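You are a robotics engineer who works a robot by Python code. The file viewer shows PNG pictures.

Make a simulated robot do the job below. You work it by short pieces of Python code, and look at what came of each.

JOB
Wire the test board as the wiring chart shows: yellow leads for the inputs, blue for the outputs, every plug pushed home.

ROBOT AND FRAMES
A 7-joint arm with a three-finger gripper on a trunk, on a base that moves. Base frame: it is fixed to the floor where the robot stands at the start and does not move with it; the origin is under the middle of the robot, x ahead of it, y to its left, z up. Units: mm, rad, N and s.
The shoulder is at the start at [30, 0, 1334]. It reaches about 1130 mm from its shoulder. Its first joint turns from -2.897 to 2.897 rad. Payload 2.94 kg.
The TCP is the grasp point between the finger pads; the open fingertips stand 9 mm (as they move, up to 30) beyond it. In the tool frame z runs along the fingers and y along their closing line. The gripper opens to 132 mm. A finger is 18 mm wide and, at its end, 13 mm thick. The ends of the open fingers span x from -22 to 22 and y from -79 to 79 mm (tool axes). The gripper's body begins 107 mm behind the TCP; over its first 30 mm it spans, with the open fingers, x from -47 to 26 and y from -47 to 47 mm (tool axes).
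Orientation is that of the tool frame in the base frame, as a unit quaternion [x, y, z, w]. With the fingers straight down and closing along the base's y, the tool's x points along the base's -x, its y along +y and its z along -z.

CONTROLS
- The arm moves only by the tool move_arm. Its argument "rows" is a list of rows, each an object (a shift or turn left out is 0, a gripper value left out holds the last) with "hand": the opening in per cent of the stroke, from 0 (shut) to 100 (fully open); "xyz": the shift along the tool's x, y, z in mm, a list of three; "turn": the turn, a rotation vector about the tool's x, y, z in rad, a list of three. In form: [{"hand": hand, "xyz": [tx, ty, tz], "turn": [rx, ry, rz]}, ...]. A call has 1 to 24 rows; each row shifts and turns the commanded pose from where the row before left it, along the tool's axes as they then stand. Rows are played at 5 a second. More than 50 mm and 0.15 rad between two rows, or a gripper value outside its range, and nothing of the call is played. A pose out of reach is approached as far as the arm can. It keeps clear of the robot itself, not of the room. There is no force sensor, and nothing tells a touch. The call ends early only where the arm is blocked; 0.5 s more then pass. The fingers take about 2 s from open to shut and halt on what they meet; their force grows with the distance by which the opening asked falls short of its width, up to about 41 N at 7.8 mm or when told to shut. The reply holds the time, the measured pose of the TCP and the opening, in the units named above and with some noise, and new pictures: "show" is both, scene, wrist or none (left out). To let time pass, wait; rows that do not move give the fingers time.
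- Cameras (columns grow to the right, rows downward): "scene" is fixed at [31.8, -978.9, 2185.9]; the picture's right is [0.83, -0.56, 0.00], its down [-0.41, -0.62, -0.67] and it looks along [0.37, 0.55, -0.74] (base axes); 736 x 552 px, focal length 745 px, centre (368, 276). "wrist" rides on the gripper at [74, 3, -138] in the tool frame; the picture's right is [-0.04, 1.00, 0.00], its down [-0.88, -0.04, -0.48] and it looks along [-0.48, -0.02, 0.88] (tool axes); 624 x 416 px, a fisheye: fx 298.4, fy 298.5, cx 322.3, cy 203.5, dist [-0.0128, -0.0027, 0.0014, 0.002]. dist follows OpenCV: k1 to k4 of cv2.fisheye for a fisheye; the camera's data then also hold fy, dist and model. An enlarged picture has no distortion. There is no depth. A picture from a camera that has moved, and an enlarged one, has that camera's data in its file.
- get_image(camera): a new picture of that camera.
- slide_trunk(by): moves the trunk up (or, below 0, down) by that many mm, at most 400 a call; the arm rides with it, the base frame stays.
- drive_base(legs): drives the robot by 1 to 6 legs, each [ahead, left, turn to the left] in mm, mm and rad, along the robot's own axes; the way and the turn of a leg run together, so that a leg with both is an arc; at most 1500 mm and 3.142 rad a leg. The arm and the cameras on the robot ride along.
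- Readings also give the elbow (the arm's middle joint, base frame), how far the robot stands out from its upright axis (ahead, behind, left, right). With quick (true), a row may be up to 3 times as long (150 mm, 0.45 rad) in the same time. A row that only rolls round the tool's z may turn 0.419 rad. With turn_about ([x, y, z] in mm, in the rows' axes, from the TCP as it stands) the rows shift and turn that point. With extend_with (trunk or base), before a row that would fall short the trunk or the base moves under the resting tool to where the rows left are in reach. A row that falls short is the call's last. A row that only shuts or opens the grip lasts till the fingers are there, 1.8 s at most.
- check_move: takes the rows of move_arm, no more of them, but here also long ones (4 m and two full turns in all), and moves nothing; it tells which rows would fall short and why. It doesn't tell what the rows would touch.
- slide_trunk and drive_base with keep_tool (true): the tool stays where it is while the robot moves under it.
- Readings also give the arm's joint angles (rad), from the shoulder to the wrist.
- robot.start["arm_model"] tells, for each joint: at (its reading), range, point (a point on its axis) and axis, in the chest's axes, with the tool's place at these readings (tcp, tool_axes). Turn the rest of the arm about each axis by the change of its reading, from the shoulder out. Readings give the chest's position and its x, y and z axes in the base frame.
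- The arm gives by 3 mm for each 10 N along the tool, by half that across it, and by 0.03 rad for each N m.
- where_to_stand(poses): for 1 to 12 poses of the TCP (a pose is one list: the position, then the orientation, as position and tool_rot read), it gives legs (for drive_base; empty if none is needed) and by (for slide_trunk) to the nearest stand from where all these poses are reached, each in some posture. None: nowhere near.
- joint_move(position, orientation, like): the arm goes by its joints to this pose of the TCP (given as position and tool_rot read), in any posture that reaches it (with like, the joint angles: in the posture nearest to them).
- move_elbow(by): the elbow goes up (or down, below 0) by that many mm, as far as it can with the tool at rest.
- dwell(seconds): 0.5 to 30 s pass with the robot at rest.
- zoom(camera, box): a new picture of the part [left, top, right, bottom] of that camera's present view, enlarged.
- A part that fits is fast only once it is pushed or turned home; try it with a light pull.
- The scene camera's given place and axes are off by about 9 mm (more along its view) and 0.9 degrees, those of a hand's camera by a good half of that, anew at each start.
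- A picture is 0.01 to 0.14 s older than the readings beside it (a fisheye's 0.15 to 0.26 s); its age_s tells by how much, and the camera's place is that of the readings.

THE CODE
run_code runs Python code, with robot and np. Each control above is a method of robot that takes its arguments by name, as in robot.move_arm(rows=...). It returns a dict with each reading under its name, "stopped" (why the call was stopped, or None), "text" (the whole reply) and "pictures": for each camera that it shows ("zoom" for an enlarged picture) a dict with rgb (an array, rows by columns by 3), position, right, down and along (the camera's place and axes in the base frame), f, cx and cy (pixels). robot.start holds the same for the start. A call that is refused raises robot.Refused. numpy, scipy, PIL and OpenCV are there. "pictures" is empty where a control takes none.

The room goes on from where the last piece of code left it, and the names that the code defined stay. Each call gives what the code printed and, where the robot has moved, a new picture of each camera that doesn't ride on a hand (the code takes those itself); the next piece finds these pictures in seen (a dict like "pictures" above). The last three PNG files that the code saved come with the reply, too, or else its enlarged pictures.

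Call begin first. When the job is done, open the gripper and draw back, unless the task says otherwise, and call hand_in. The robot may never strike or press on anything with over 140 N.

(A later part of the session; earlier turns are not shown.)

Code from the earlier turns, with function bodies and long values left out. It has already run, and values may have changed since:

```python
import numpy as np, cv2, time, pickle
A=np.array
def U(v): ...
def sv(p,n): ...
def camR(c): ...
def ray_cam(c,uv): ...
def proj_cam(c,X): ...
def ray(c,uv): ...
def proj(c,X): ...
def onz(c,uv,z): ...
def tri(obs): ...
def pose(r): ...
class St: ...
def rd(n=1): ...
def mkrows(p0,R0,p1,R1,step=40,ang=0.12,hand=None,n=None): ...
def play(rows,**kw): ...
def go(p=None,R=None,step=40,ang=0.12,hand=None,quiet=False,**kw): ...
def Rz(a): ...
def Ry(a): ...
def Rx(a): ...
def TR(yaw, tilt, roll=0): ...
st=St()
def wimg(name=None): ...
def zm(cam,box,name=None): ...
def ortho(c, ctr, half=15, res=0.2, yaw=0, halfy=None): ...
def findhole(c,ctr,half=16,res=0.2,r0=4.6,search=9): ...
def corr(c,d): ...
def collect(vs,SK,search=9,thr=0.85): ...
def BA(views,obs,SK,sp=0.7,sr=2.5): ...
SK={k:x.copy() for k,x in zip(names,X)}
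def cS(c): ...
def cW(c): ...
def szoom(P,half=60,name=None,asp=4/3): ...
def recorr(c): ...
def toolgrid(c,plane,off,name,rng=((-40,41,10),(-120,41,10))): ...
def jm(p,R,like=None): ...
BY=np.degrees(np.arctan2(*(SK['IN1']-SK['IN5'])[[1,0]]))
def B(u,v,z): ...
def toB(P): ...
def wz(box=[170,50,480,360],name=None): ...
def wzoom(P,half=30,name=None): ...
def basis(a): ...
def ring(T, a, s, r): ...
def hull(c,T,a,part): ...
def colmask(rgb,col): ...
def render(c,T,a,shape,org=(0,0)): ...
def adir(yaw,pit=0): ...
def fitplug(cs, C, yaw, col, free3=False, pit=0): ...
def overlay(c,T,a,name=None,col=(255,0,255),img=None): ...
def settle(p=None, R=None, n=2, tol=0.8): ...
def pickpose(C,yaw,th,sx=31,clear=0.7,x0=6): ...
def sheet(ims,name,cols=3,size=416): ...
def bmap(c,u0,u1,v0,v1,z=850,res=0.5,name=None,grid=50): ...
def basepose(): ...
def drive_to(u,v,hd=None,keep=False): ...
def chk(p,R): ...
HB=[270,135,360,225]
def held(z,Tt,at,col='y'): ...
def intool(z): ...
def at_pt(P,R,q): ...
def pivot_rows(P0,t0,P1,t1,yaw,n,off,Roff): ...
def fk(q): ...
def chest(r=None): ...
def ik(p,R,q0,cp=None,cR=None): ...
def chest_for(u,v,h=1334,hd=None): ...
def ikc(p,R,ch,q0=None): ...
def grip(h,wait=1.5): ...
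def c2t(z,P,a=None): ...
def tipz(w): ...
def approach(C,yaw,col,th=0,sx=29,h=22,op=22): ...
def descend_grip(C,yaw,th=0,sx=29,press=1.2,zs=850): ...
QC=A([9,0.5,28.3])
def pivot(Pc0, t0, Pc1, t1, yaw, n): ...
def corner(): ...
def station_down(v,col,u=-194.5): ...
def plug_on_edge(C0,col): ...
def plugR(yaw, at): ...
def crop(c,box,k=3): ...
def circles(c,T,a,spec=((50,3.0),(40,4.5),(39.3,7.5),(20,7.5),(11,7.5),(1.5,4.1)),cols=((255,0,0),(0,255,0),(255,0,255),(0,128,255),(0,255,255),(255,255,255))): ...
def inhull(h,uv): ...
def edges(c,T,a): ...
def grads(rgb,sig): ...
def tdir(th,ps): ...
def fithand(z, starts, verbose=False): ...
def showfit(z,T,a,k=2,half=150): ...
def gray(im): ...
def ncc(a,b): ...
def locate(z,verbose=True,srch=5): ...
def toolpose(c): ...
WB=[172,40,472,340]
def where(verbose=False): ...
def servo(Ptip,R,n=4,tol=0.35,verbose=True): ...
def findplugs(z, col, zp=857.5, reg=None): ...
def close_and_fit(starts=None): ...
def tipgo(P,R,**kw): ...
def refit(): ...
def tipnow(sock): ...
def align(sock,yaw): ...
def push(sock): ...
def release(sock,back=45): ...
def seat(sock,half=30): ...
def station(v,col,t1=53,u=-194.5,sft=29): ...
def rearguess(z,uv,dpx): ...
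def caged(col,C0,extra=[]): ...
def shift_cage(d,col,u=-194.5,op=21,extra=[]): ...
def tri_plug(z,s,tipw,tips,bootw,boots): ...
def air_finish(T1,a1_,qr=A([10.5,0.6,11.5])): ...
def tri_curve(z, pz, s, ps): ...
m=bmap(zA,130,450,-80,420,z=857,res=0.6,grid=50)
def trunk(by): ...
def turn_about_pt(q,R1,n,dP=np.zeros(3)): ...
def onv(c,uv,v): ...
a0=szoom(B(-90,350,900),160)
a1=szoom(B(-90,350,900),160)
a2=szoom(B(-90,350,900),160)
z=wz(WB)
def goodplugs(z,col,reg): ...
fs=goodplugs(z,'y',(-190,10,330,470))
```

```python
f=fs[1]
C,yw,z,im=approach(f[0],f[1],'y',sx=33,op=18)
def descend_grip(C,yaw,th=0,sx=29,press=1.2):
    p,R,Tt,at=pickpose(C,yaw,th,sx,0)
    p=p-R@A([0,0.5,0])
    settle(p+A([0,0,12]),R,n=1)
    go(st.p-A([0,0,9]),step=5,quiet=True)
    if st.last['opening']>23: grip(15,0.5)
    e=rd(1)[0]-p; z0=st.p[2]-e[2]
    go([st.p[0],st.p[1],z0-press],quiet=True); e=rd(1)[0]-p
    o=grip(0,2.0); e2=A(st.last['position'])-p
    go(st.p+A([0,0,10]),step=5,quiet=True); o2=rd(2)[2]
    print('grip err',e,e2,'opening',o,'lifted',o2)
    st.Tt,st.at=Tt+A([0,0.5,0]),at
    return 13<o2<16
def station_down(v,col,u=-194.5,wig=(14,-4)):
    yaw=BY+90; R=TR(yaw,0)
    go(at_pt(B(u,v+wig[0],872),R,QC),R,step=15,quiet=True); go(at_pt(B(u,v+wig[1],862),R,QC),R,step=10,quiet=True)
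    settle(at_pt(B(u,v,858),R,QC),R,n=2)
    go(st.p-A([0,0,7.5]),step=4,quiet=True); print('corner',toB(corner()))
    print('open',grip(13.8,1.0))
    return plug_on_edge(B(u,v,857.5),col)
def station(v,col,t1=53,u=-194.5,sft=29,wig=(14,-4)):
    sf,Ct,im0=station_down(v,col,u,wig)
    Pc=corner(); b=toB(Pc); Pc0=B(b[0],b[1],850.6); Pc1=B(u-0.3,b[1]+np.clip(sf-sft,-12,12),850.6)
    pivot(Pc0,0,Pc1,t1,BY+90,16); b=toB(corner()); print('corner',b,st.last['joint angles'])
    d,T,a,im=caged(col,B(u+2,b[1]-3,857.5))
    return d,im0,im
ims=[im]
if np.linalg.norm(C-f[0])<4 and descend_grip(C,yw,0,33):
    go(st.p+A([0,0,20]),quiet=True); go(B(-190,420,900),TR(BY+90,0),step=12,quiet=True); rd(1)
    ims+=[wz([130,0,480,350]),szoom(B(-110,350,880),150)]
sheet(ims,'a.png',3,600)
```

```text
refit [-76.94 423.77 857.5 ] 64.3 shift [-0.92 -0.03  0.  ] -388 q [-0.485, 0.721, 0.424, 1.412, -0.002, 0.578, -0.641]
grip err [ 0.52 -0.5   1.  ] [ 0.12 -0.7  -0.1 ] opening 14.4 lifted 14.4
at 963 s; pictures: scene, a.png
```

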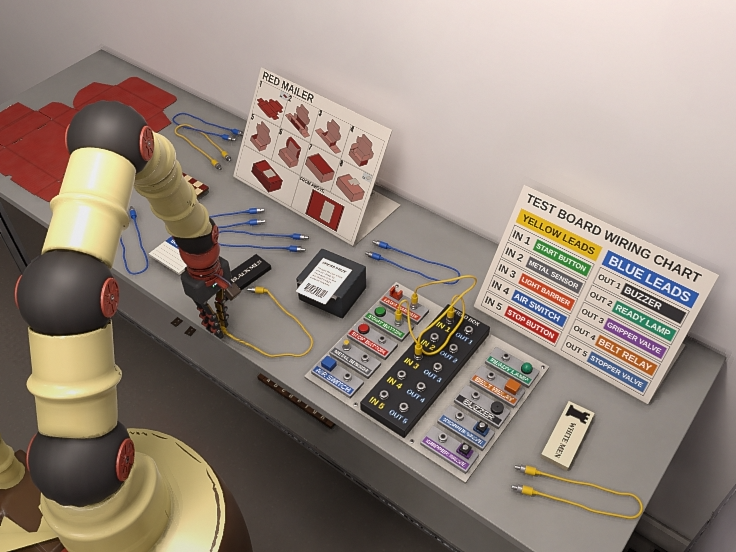

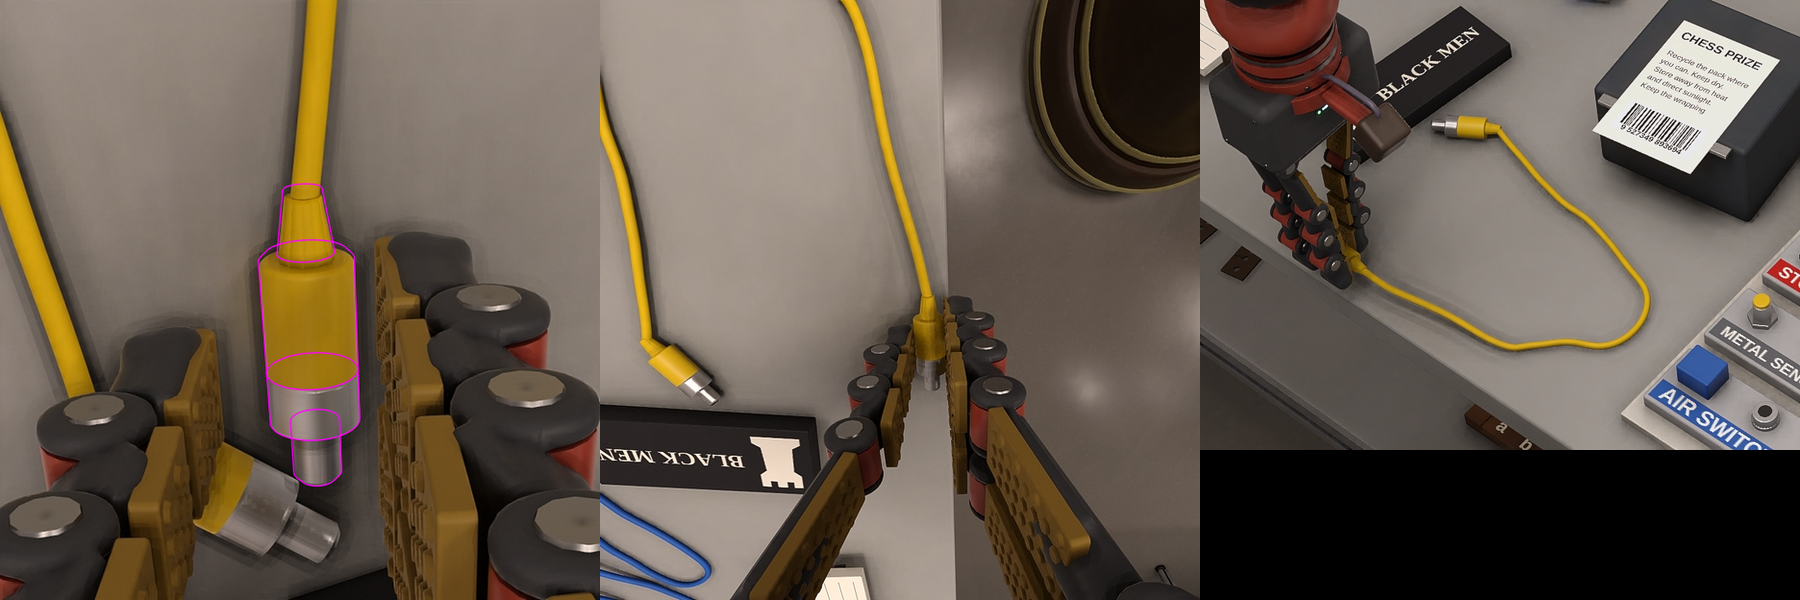

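```python
import inspect
print(toB(st.p), rd(1)[2])
d,im0,im=station(415,'y')
sheet([im0,im],'a.png',2,500)
```

```text
[-190.  420.  900.] 14.8
corner [-193.89  416.12  851.34]
open 18.5
plug [-195.21  421.46  857.5 ] 91.6 -377 tool [ 4.28  2.16 22.91] [-1.    0.03 -0.  ] s_foot 34.8
corner [-194.78  421.24  851.45] [-0.136, 0.323, 1.332, 1.201, 1.475, 0.92, -2.786]
in hand: score -74.1 rear [11.1   0.01 13.85] theta 53.1 psi 3.1 tip [-12.86   2.17  45.81] s_corner 8.5
shift forward by -0.6
at 978 s; pictures: scene, a.png
```

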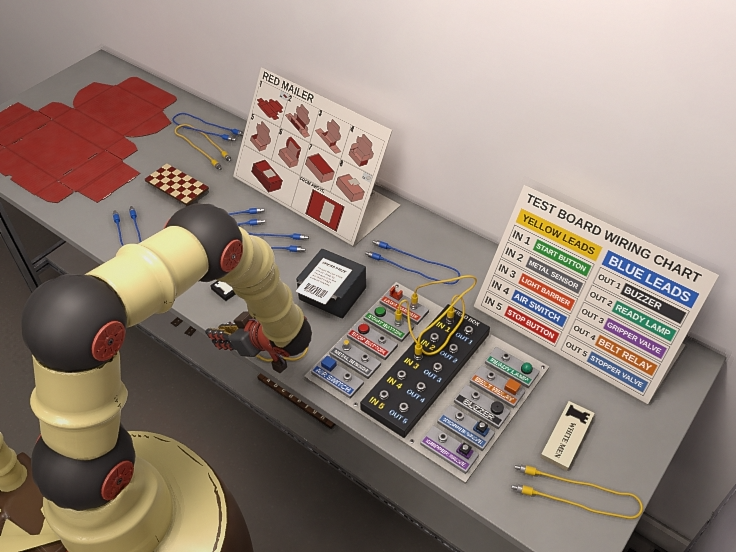

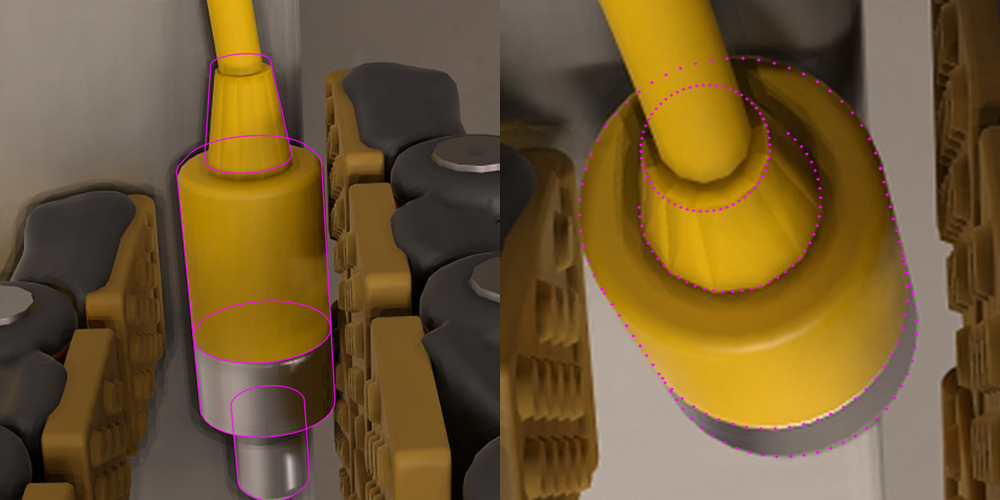

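```python
im=close_and_fit()
w=wimg()
c=robot.get_image(camera='scene')['pictures']['scene']
z=szoom(B(0,60,890),220)
sheet([im,w['rgb'],z['rgb']],'a.png',3,600)
```

```text
closed 15.1 lifted 15.1
in hand: score -67.6 rear [10.75  0.55 14.52] theta 53.0 psi 1.2 tip [-13.34   1.38  46.44] s_corner 9.3
at 982 s; pictures: scene, a.png
```

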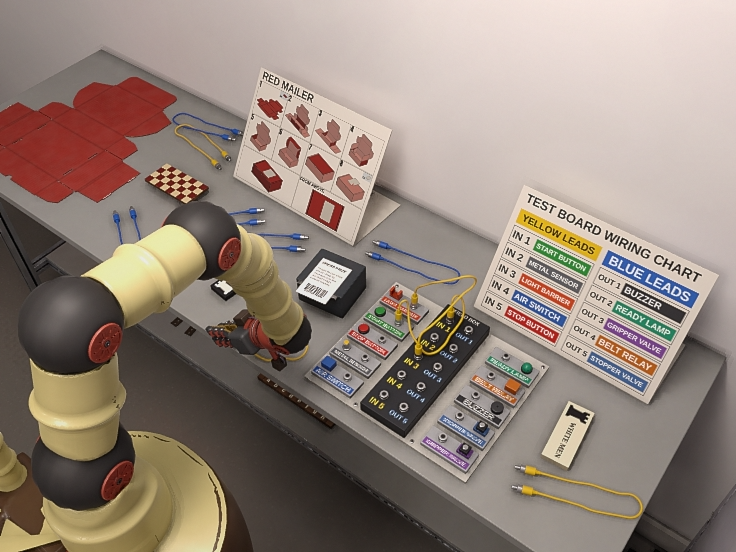

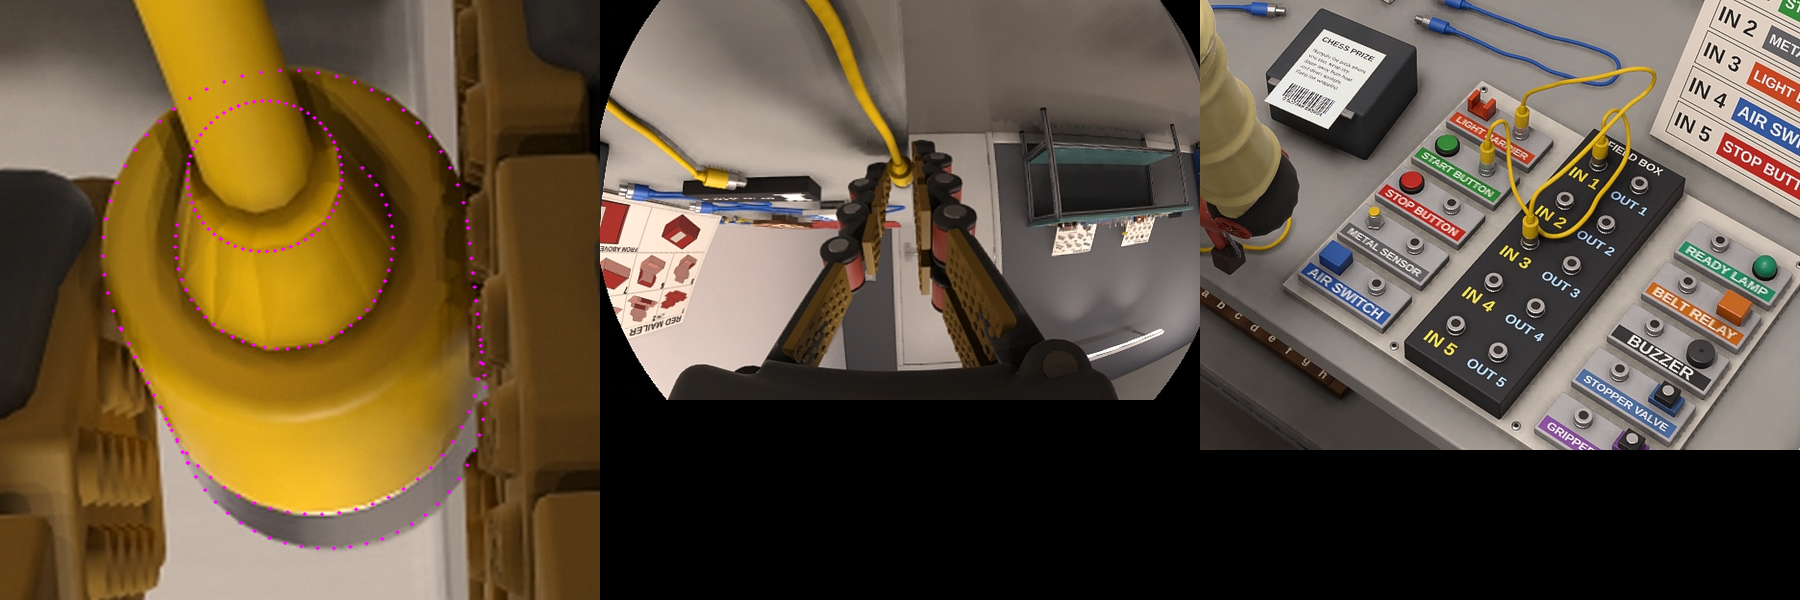

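```python
go(st.p+A([0,0,70]),step=20,quiet=True)
R=plugR(BY+90,st.at)
tipgo(B(-150,280,960),TR(BY+90,10),step=25,quiet=True)
tipgo(SK['METAL']+A([0,0,80]),R,step=25,quiet=True)
tipgo(SK['METAL']+A([0,0,35]),R,step=15,quiet=True)
print(rd(1)[2],st.last['joint angles'])
w=wimg(); z=wz(WB)
z2=szoom(B(-60,250,890),300)
sheet([w['rgb'],z['rgb'],z2['rgb']],'a.png',3,620)
```

```text
15.1 [-0.286, 0.476, 0.791, 1.281, -0.803, 0.948, -0.686]
at 990 s; pictures: scene, a.png
```

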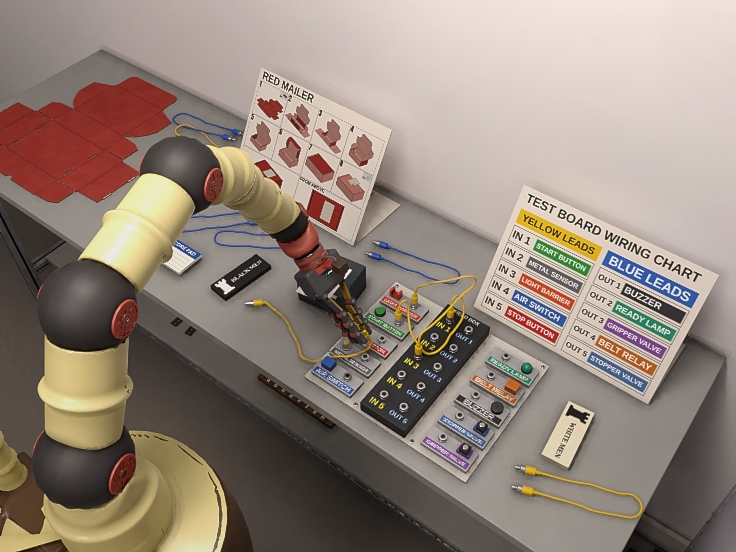

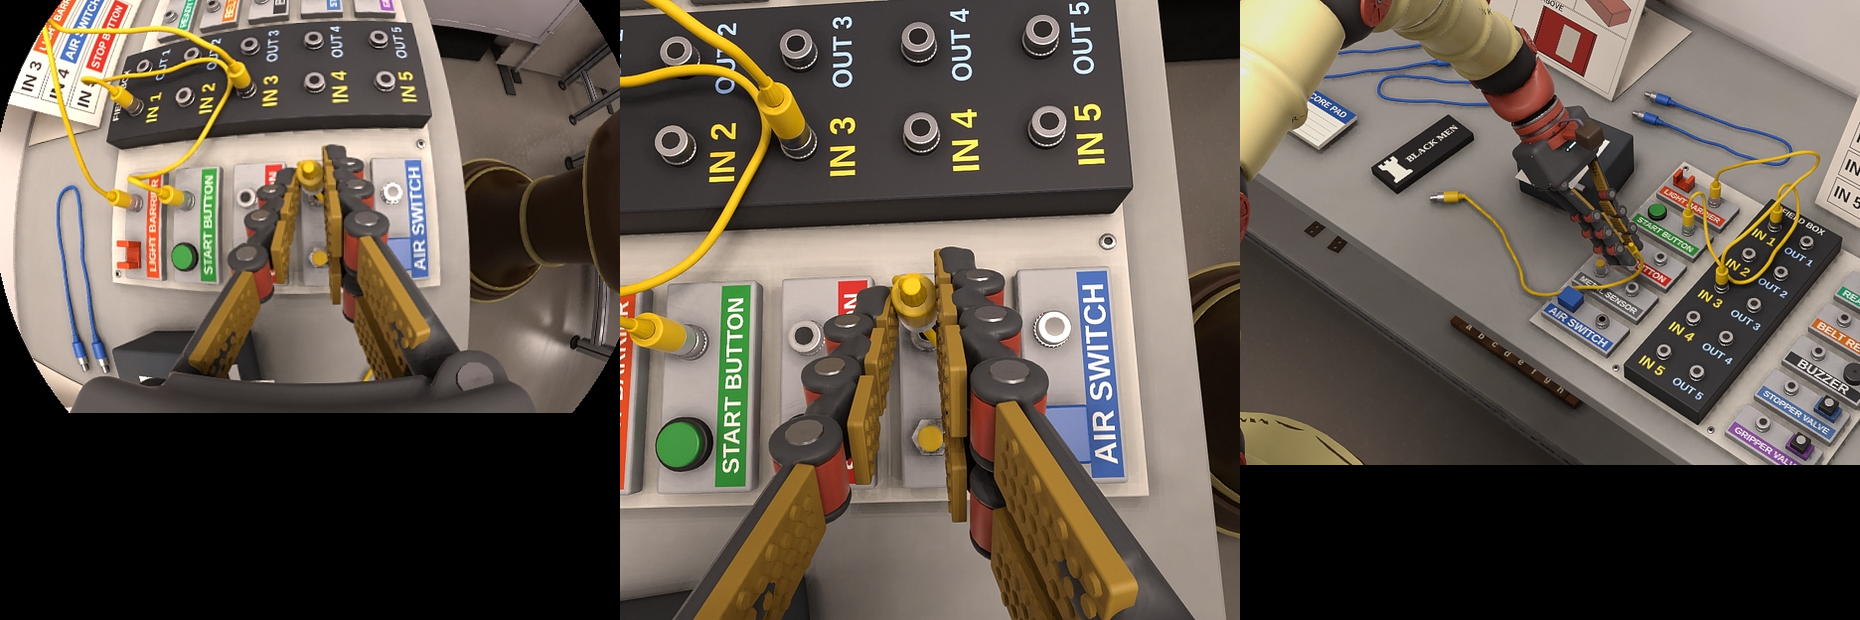

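```python
z1=szoom(SK['METAL']+A([0,0,30]),70); z=wz(HB)
sheet([z1['rgb'],z['rgb']],'a.png',2,800)
```

```text
at 990 s; pictures: a.png
```

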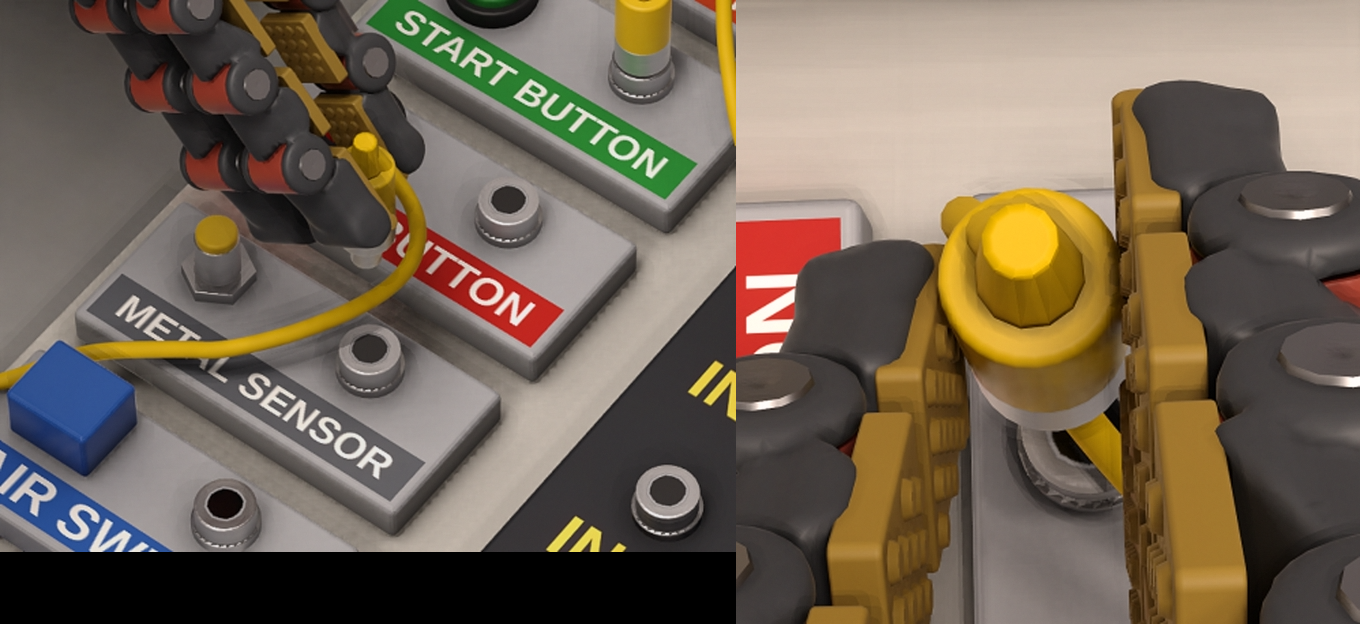

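```python
tipgo(SK['METAL']+A([0,0,70]),st.R,step=20,quiet=True)
for h in (60,30,0):
    tipgo(SK['METAL']+A([0,0,70]),plugR(BY+h,st.at),step=25,quiet=True)
print(st.last['joint angles'])
tipgo(SK['METAL']+A([0,0,30]),st.R,step=15,quiet=True)
z1=szoom(SK['METAL']+A([0,0,30]),90); z=wz(WB)
sheet([z1['rgb'],z['rgb']],'a.png',2,800)
```

```text
[0.005, 0.859, 0.483, 0.867, -0.03, 1.574, -0.003]
at 998 s; pictures: scene, a.png
```

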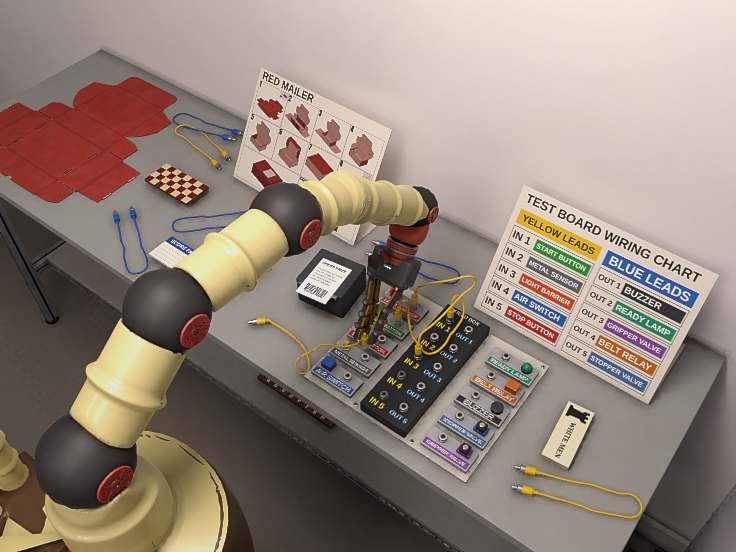

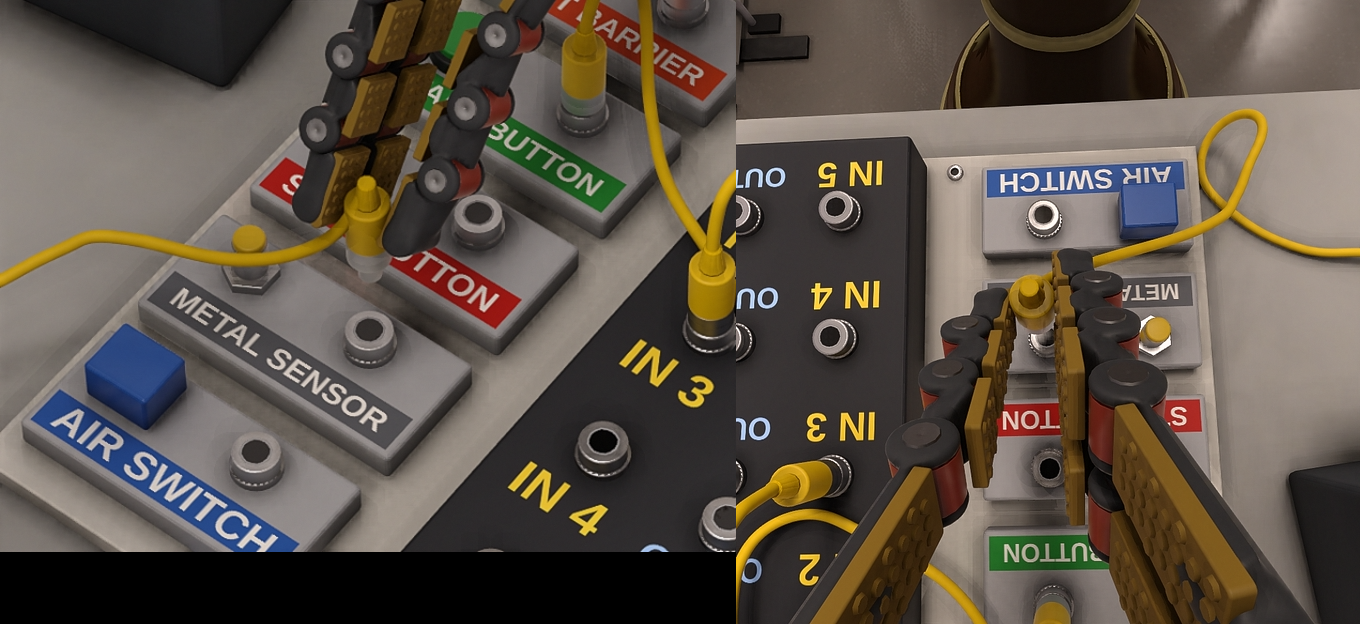

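```python
im=align('METAL',BY+0)
z1=szoom(SK['METAL']+A([0,0,20]),45)
ok=push('METAL'); print(ok)
z2=szoom(SK['METAL']+A([0,0,20]),45)
sheet([im,z1['rgb'],z2['rgb']],'a.png',3,600)
```

```text
in hand: score -80.2 rear [10.82  0.58 14.55] theta 52.5 psi 1.1 tip [-13.52   1.32  46.29] s_corner 9.1
aligned [ 0.09  0.08 -0.11]
[(0, [-0.2, -0.3, -0.9]), (-3, [-0.0, -0.1, -3.1]), (-6, [-0.0, -0.1, -5.2]), (-9, [-0.0, -0.1, -6.6]), (-12, [-0.0, -0.1, -9.6]), (-15, [-0.0, -0.0, -11.6]), (-18, [-0.0, -0.0, -11.6])]
in hand: score -87.4 rear [10.59  0.53 15.12] theta 52.3 psi 0.7 tip [-13.88   1.04  46.76] s_corner 9.6
home -11.6, under pull -11.5, slip 0.6
True
at 1012 s; pictures: scene, a.png
```

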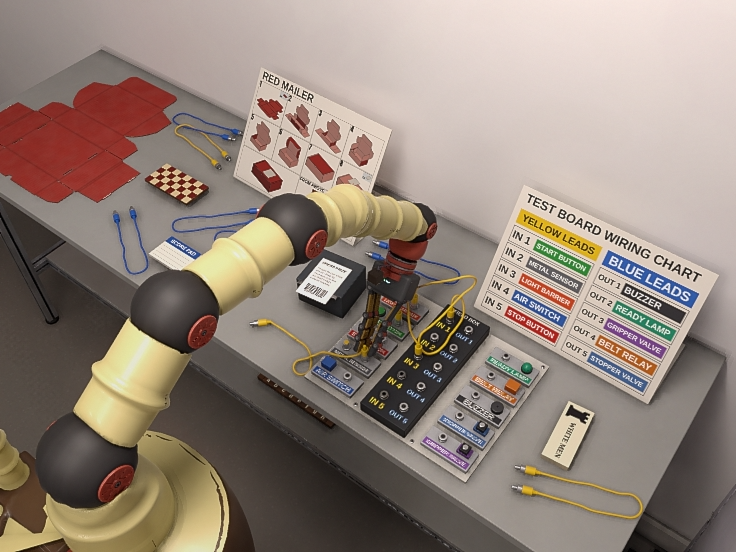

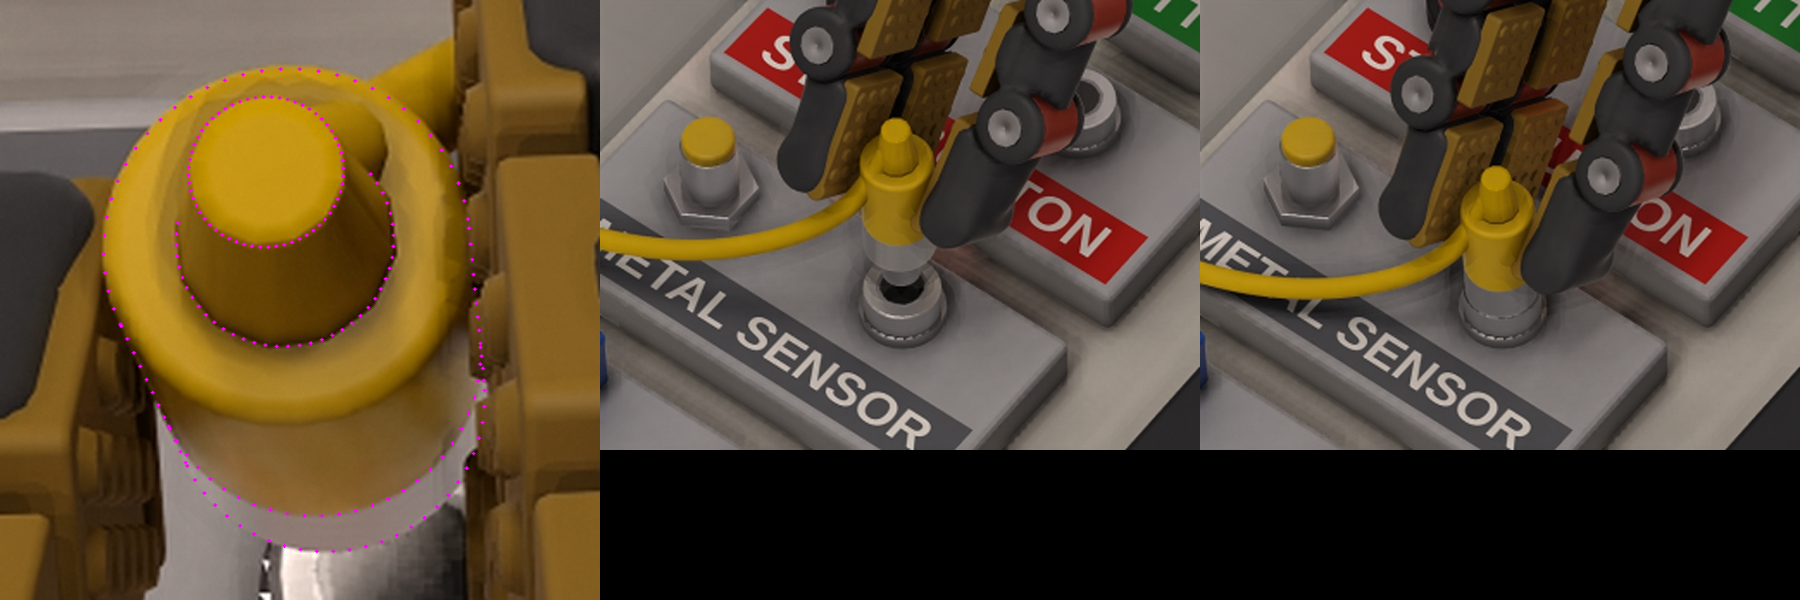

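```python
release('METAL',60)
go(st.p+A([0,0,60]),quiet=True)
s1=seat('METAL')
go(B(-130,300,1030),TR(BY+60,0),quiet=True)
go(B(-130,370,1000),TR(BY+90,0),quiet=True)
rd(1); w=wimg()
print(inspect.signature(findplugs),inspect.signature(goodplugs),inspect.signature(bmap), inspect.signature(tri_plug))
m=bmap(w,-260,60,60,520,855,0.6,50)
sheet([s1,w['rgb'],m],'a.png',3,640)
```

```text
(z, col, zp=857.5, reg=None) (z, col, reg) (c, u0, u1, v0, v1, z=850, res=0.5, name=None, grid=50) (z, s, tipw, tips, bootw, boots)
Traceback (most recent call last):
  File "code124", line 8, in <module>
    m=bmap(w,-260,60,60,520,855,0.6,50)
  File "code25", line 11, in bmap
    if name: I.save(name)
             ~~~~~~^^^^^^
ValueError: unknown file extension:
at 1021 s; pictures: scene, 1403_zoom.png
```

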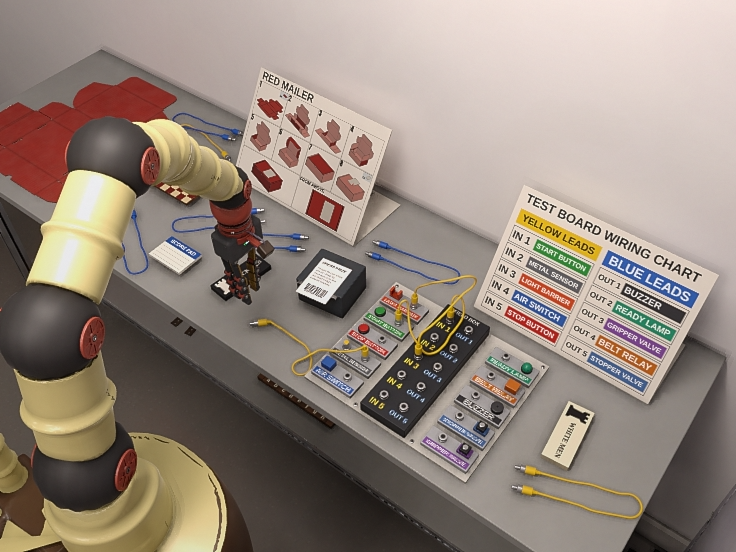

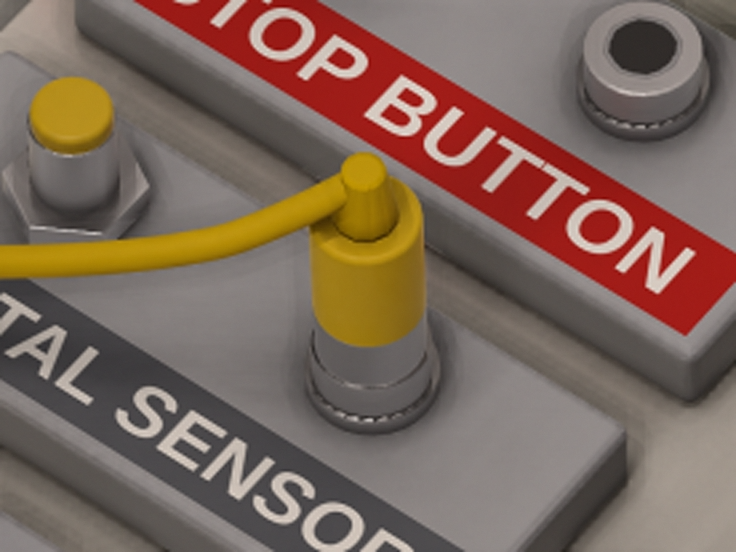

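```python
m=bmap(w,-260,60,60,520,855,0.6)
z=szoom(B(-130,300,855),200)
print(goodplugs(z,'y',(-220,0,250,480)))
sheet([w['rgb'],m,z['rgb']],'a.png',3,640)
```

```text
plug [-110.54  367.17  857.5 ] yaw(B) 132.9 -358
[(array([413.81,  37.17, 857.5 ]), np.float64(151.30187503014858), 0, np.float64(-358.0719680786133))]
at 1021 s; pictures: a.png
```

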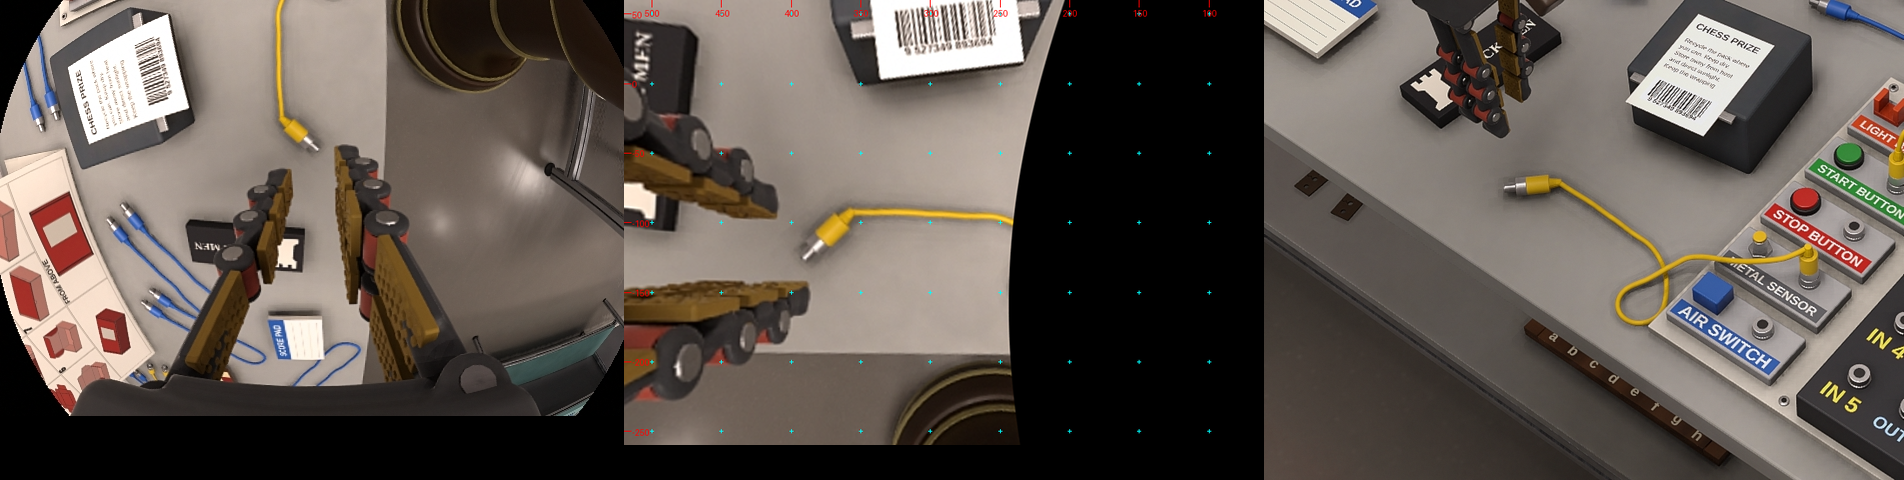

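```python
C,yw=B(-110.54,367.17,857.5),BY+132.9
C,yw,z,im=approach(C,yw,'y',0,33)
ok=descend_grip(C,yw,0,33); print(ok)
z2=wz(HB); w=wimg()
sheet([im,z2['rgb'],w['rgb']],'a.png',3,600)
```

```text
refit [-111.63  367.91  857.5 ] 133.7 shift [-1.27  0.36  0.  ] -388 q [-0.429, 0.422, 0.833, 1.323, 0.003, 0.557, -1.904]
grip err [-0.33 -1.08  1.1 ] [-0.73 -1.58  0.6 ] opening 14.4 lifted 14.4
True
at 1039 s; pictures: scene, a.png
```

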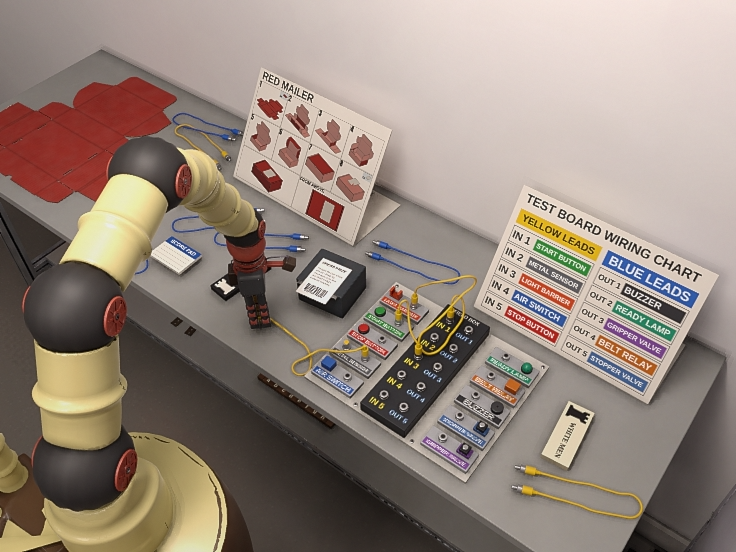

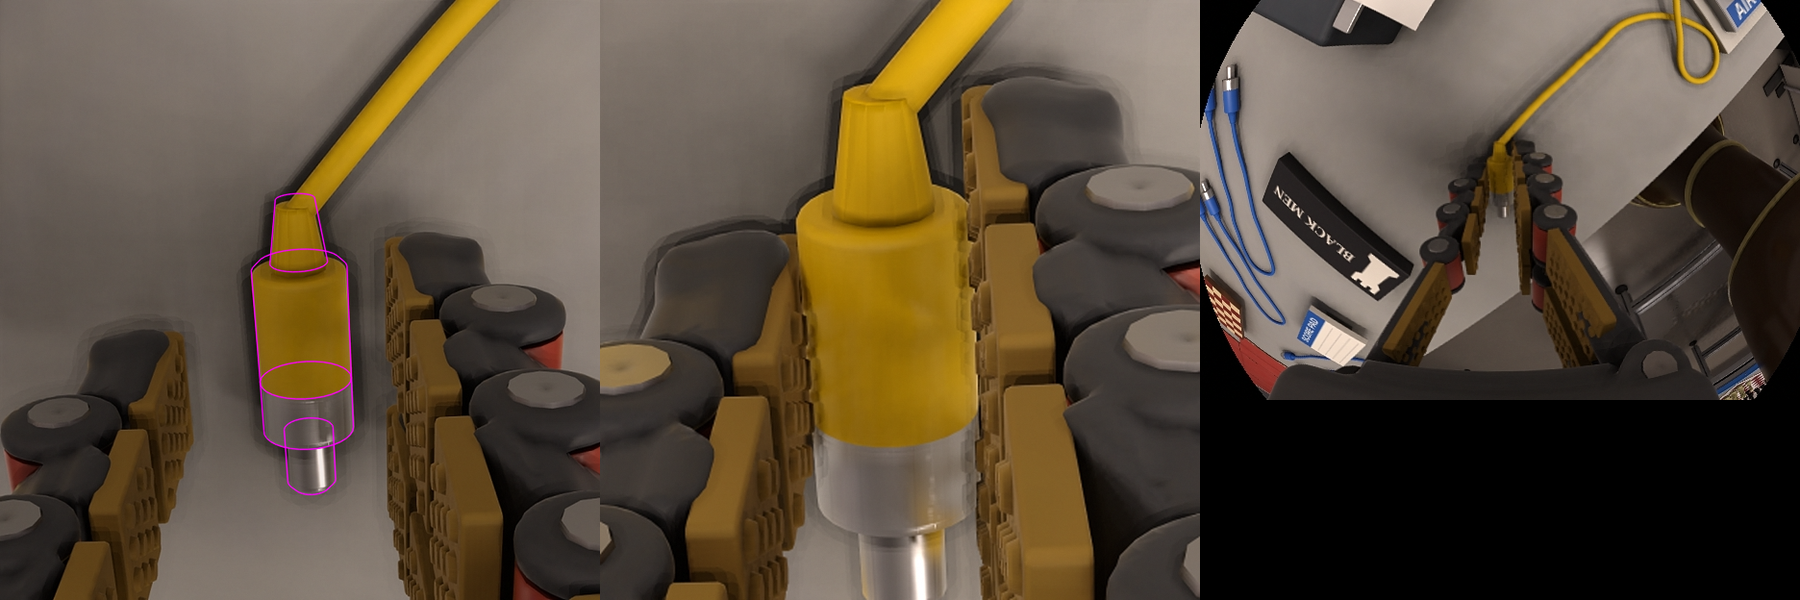

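```python
go(st.p+A([0,0,15]),step=10,quiet=True)
go(B(-190,385,900),TR(BY+90,0),step=15,quiet=True)
print(rd(1)[2]); w=wimg(); z=szoom(B(-130,300,855),200)
sheet([w['rgb'],z['rgb']],'a.png',2,700)
```

```text
14.4
at 1042 s; pictures: scene, a.png
```

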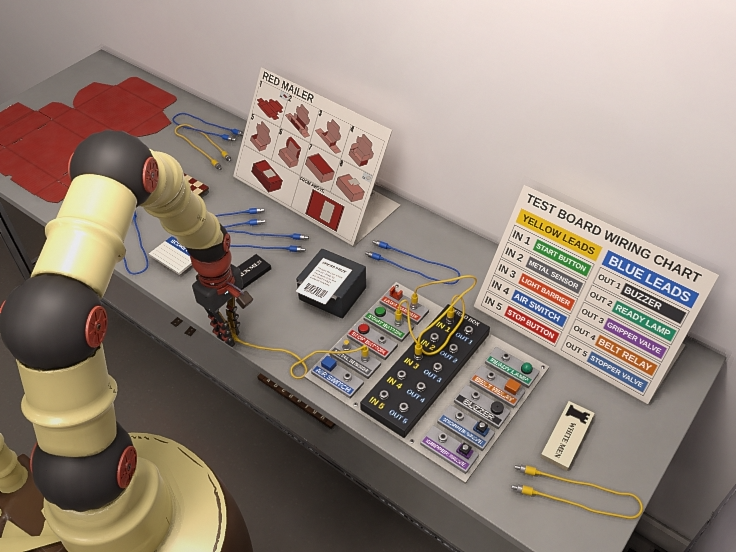

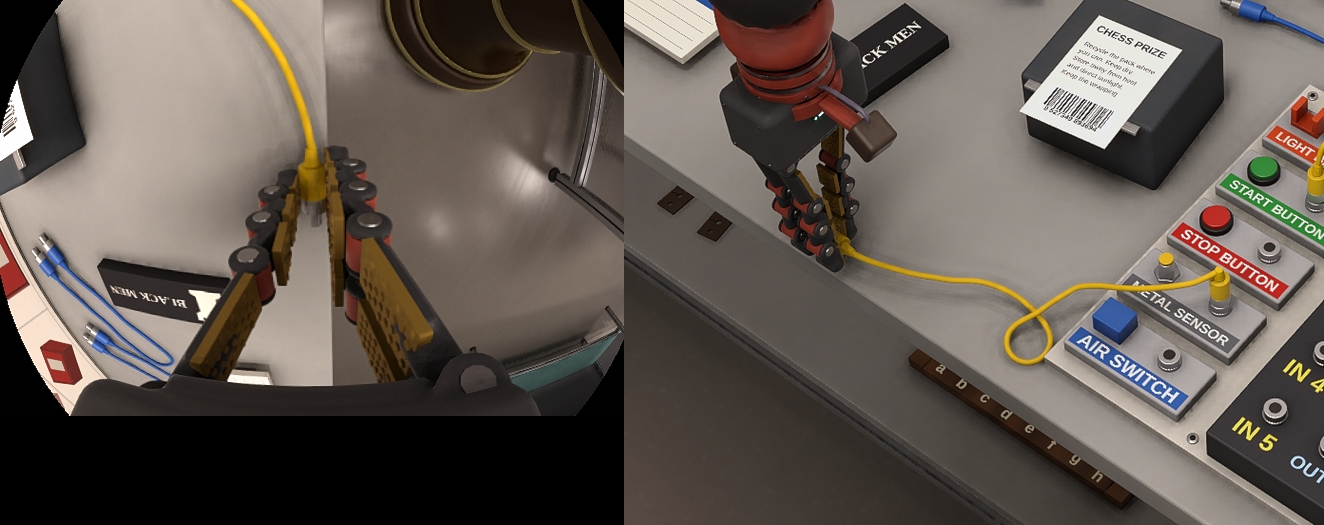

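```python
d,im0,im=station(385,'y')
z=szoom(B(-130,300,855),200)
sheet([im0,im,z['rgb']],'a.png',3,560)
```

```text
corner [-194.96  384.25  849.6 ]
open 18.5
plug [-193.01  374.65  857.5 ] 106.3 -354 tool [20.45 -2.68 21.36] [-0.96  0.29 -0.  ] s_foot 18.1
corner [-194.7   374.11  850.22] [-0.028, 0.218, 1.522, 1.051, 1.342, 0.965, -2.719]
in hand: score -77.1 rear [15.58 -3.1   5.75] theta 53.6 psi 14.8 tip [-7.36  7.11 36.89] s_corner -1.7
shift forward by -9.8
at 1057 s; pictures: scene, a.png
```

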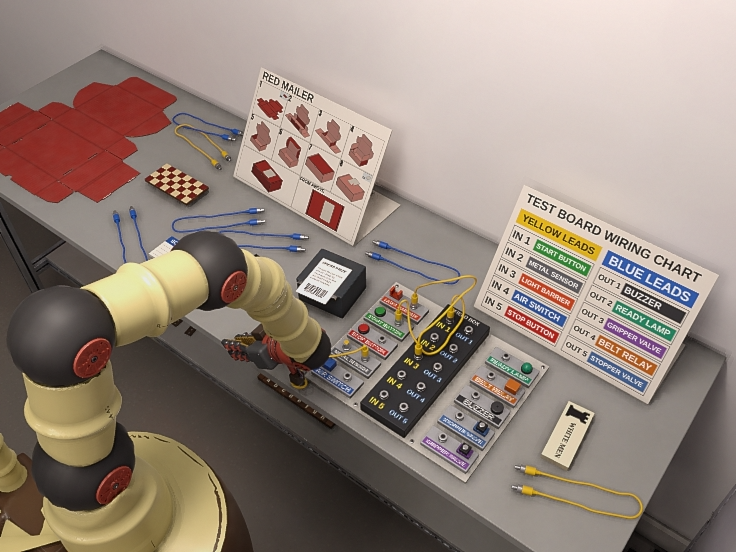

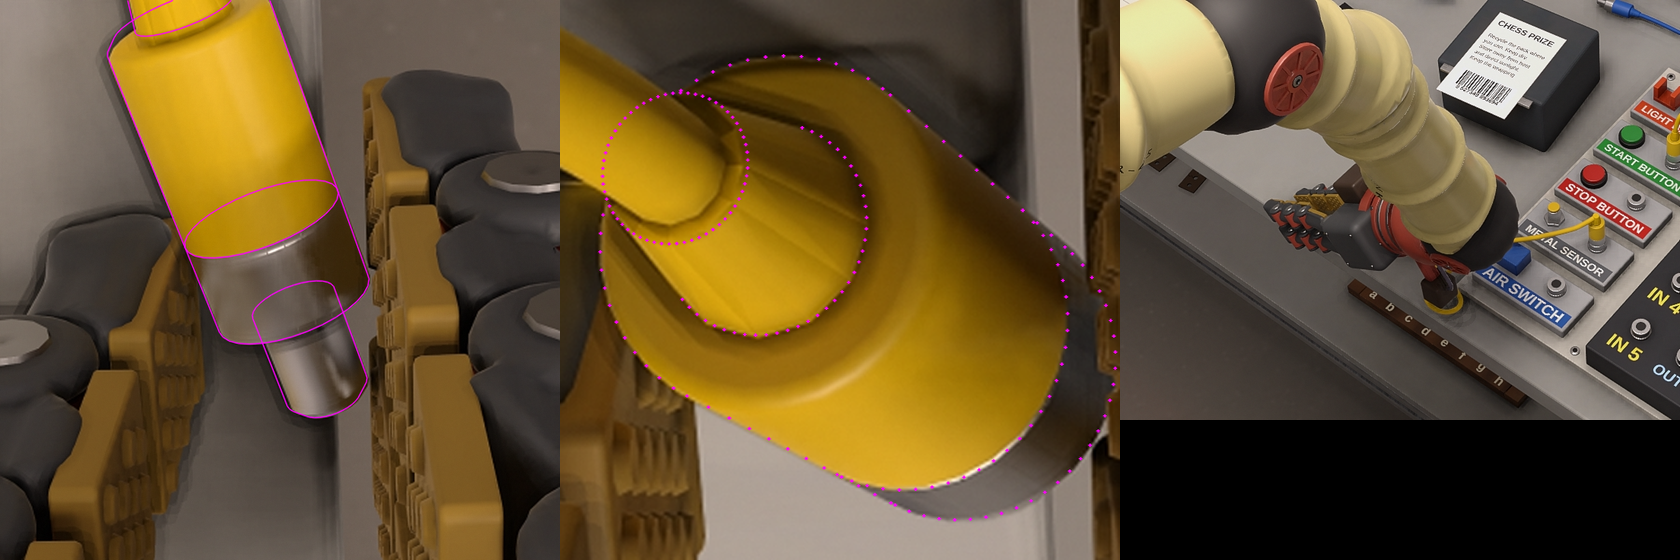

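```python
d,im=shift_cage(-9.8,'y',op=21)
sv(im,'a.png')
```

```text
[-194.93  365.22  850.22]
in hand: score -84.0 rear [10.53 -3.59 13.  ] theta 53.7 psi 14.7 tip [-12.36   6.56  44.19] s_corner 6.9
shift forward by -1.0
at 1060 s; pictures: scene, a.png
```

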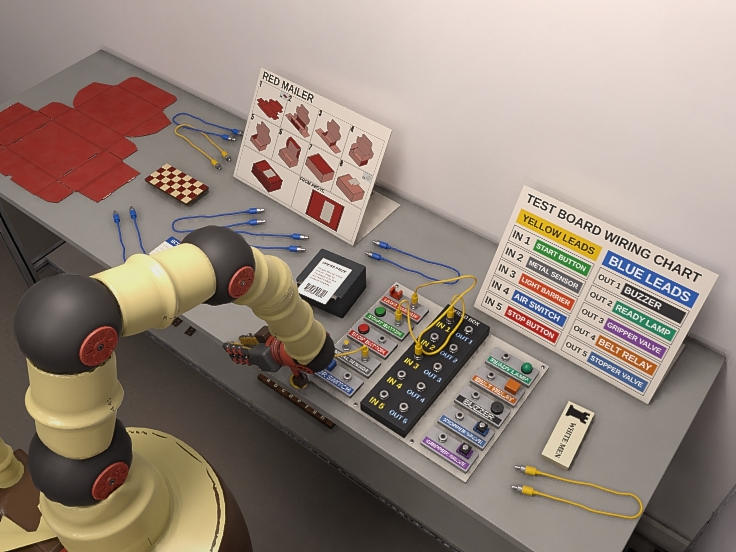

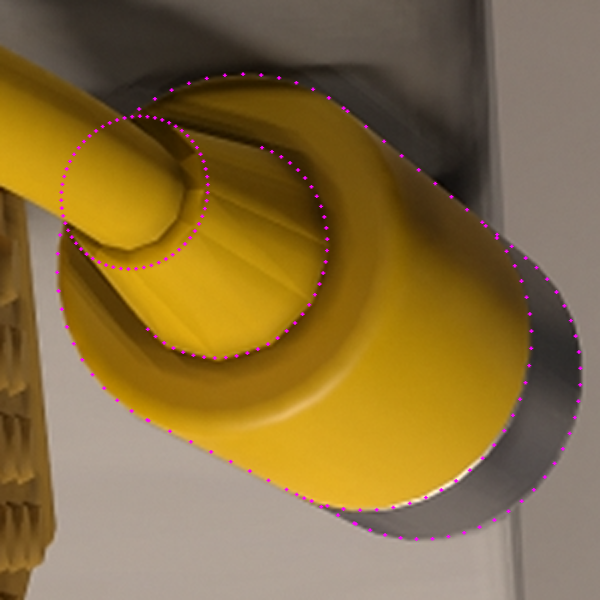

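```python
im=close_and_fit()
go(st.p+A([0,0,50]),step=15,quiet=True)
z=szoom(B(0,60,920),170)
sheet([im,z['rgb']],'a.png',2,800)
```

```text
closed 14.5 lifted 14.5
in hand: score -64.3 rear [ 9.82  0.53 14.15] theta 51.7 psi 1.7 tip [-14.97   1.71  45.53] s_corner 9.2
at 1066 s; pictures: scene, a.png
```

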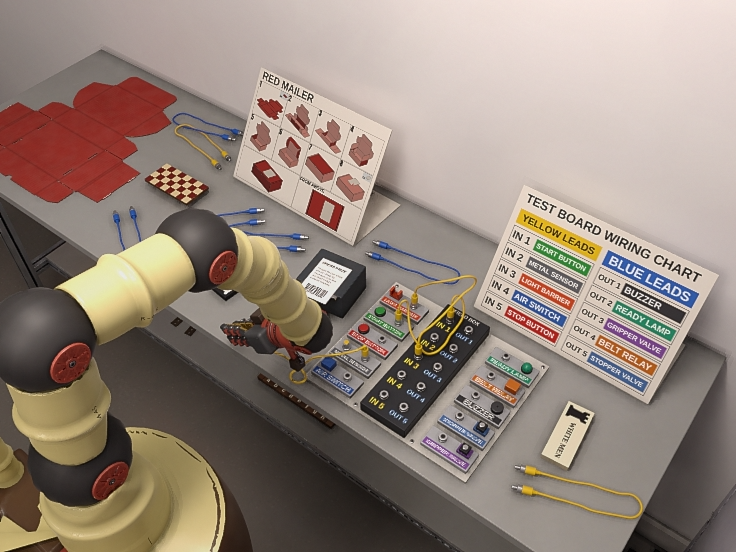

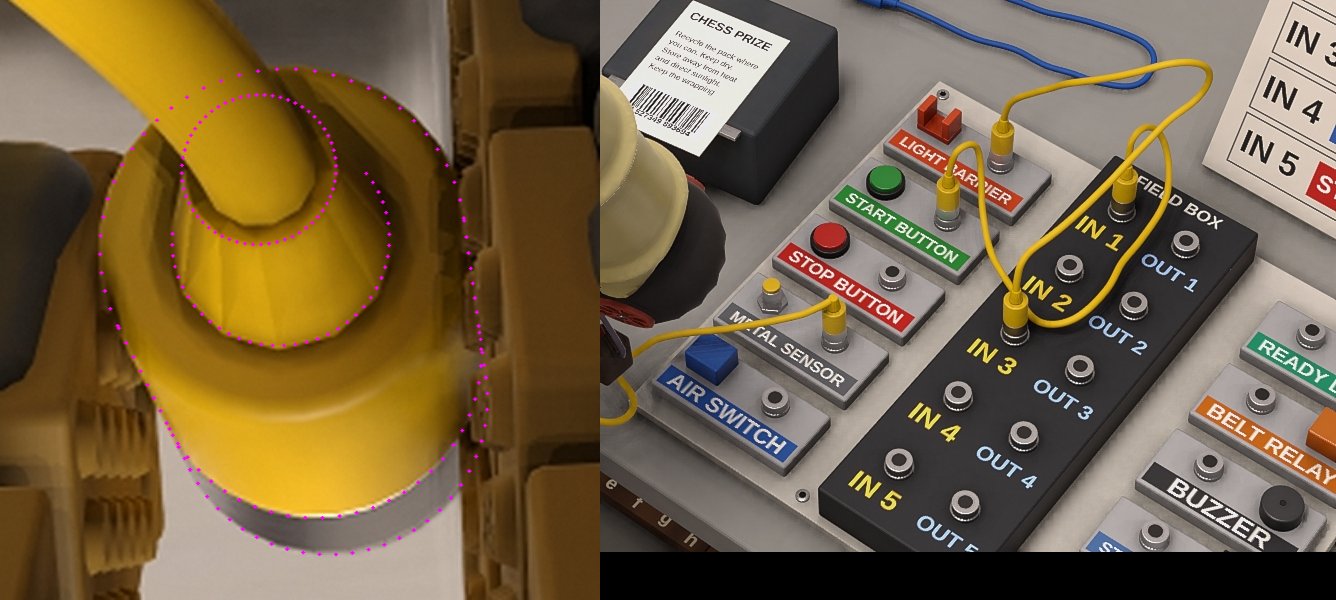

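```python
R=plugR(BY+90,st.at)
tipgo(B(-140,280,990),TR(BY+90,10),step=25,quiet=True)
tipgo(B(-60,170,1020),R,step=25,quiet=True)
tipgo(B(55,85,1010),R,step=20,quiet=True)
print(rd(1)[2],st.last['joint angles'])
w=wimg(); z=szoom(B(0,60,940),170)
sheet([w['rgb'],z['rgb']],'a.png',2,800)
```

```text
14.5 [-0.204, 0.538, 0.759, 0.92, -0.733, 1.161, -0.983]
at 1073 s; pictures: scene, a.png
```

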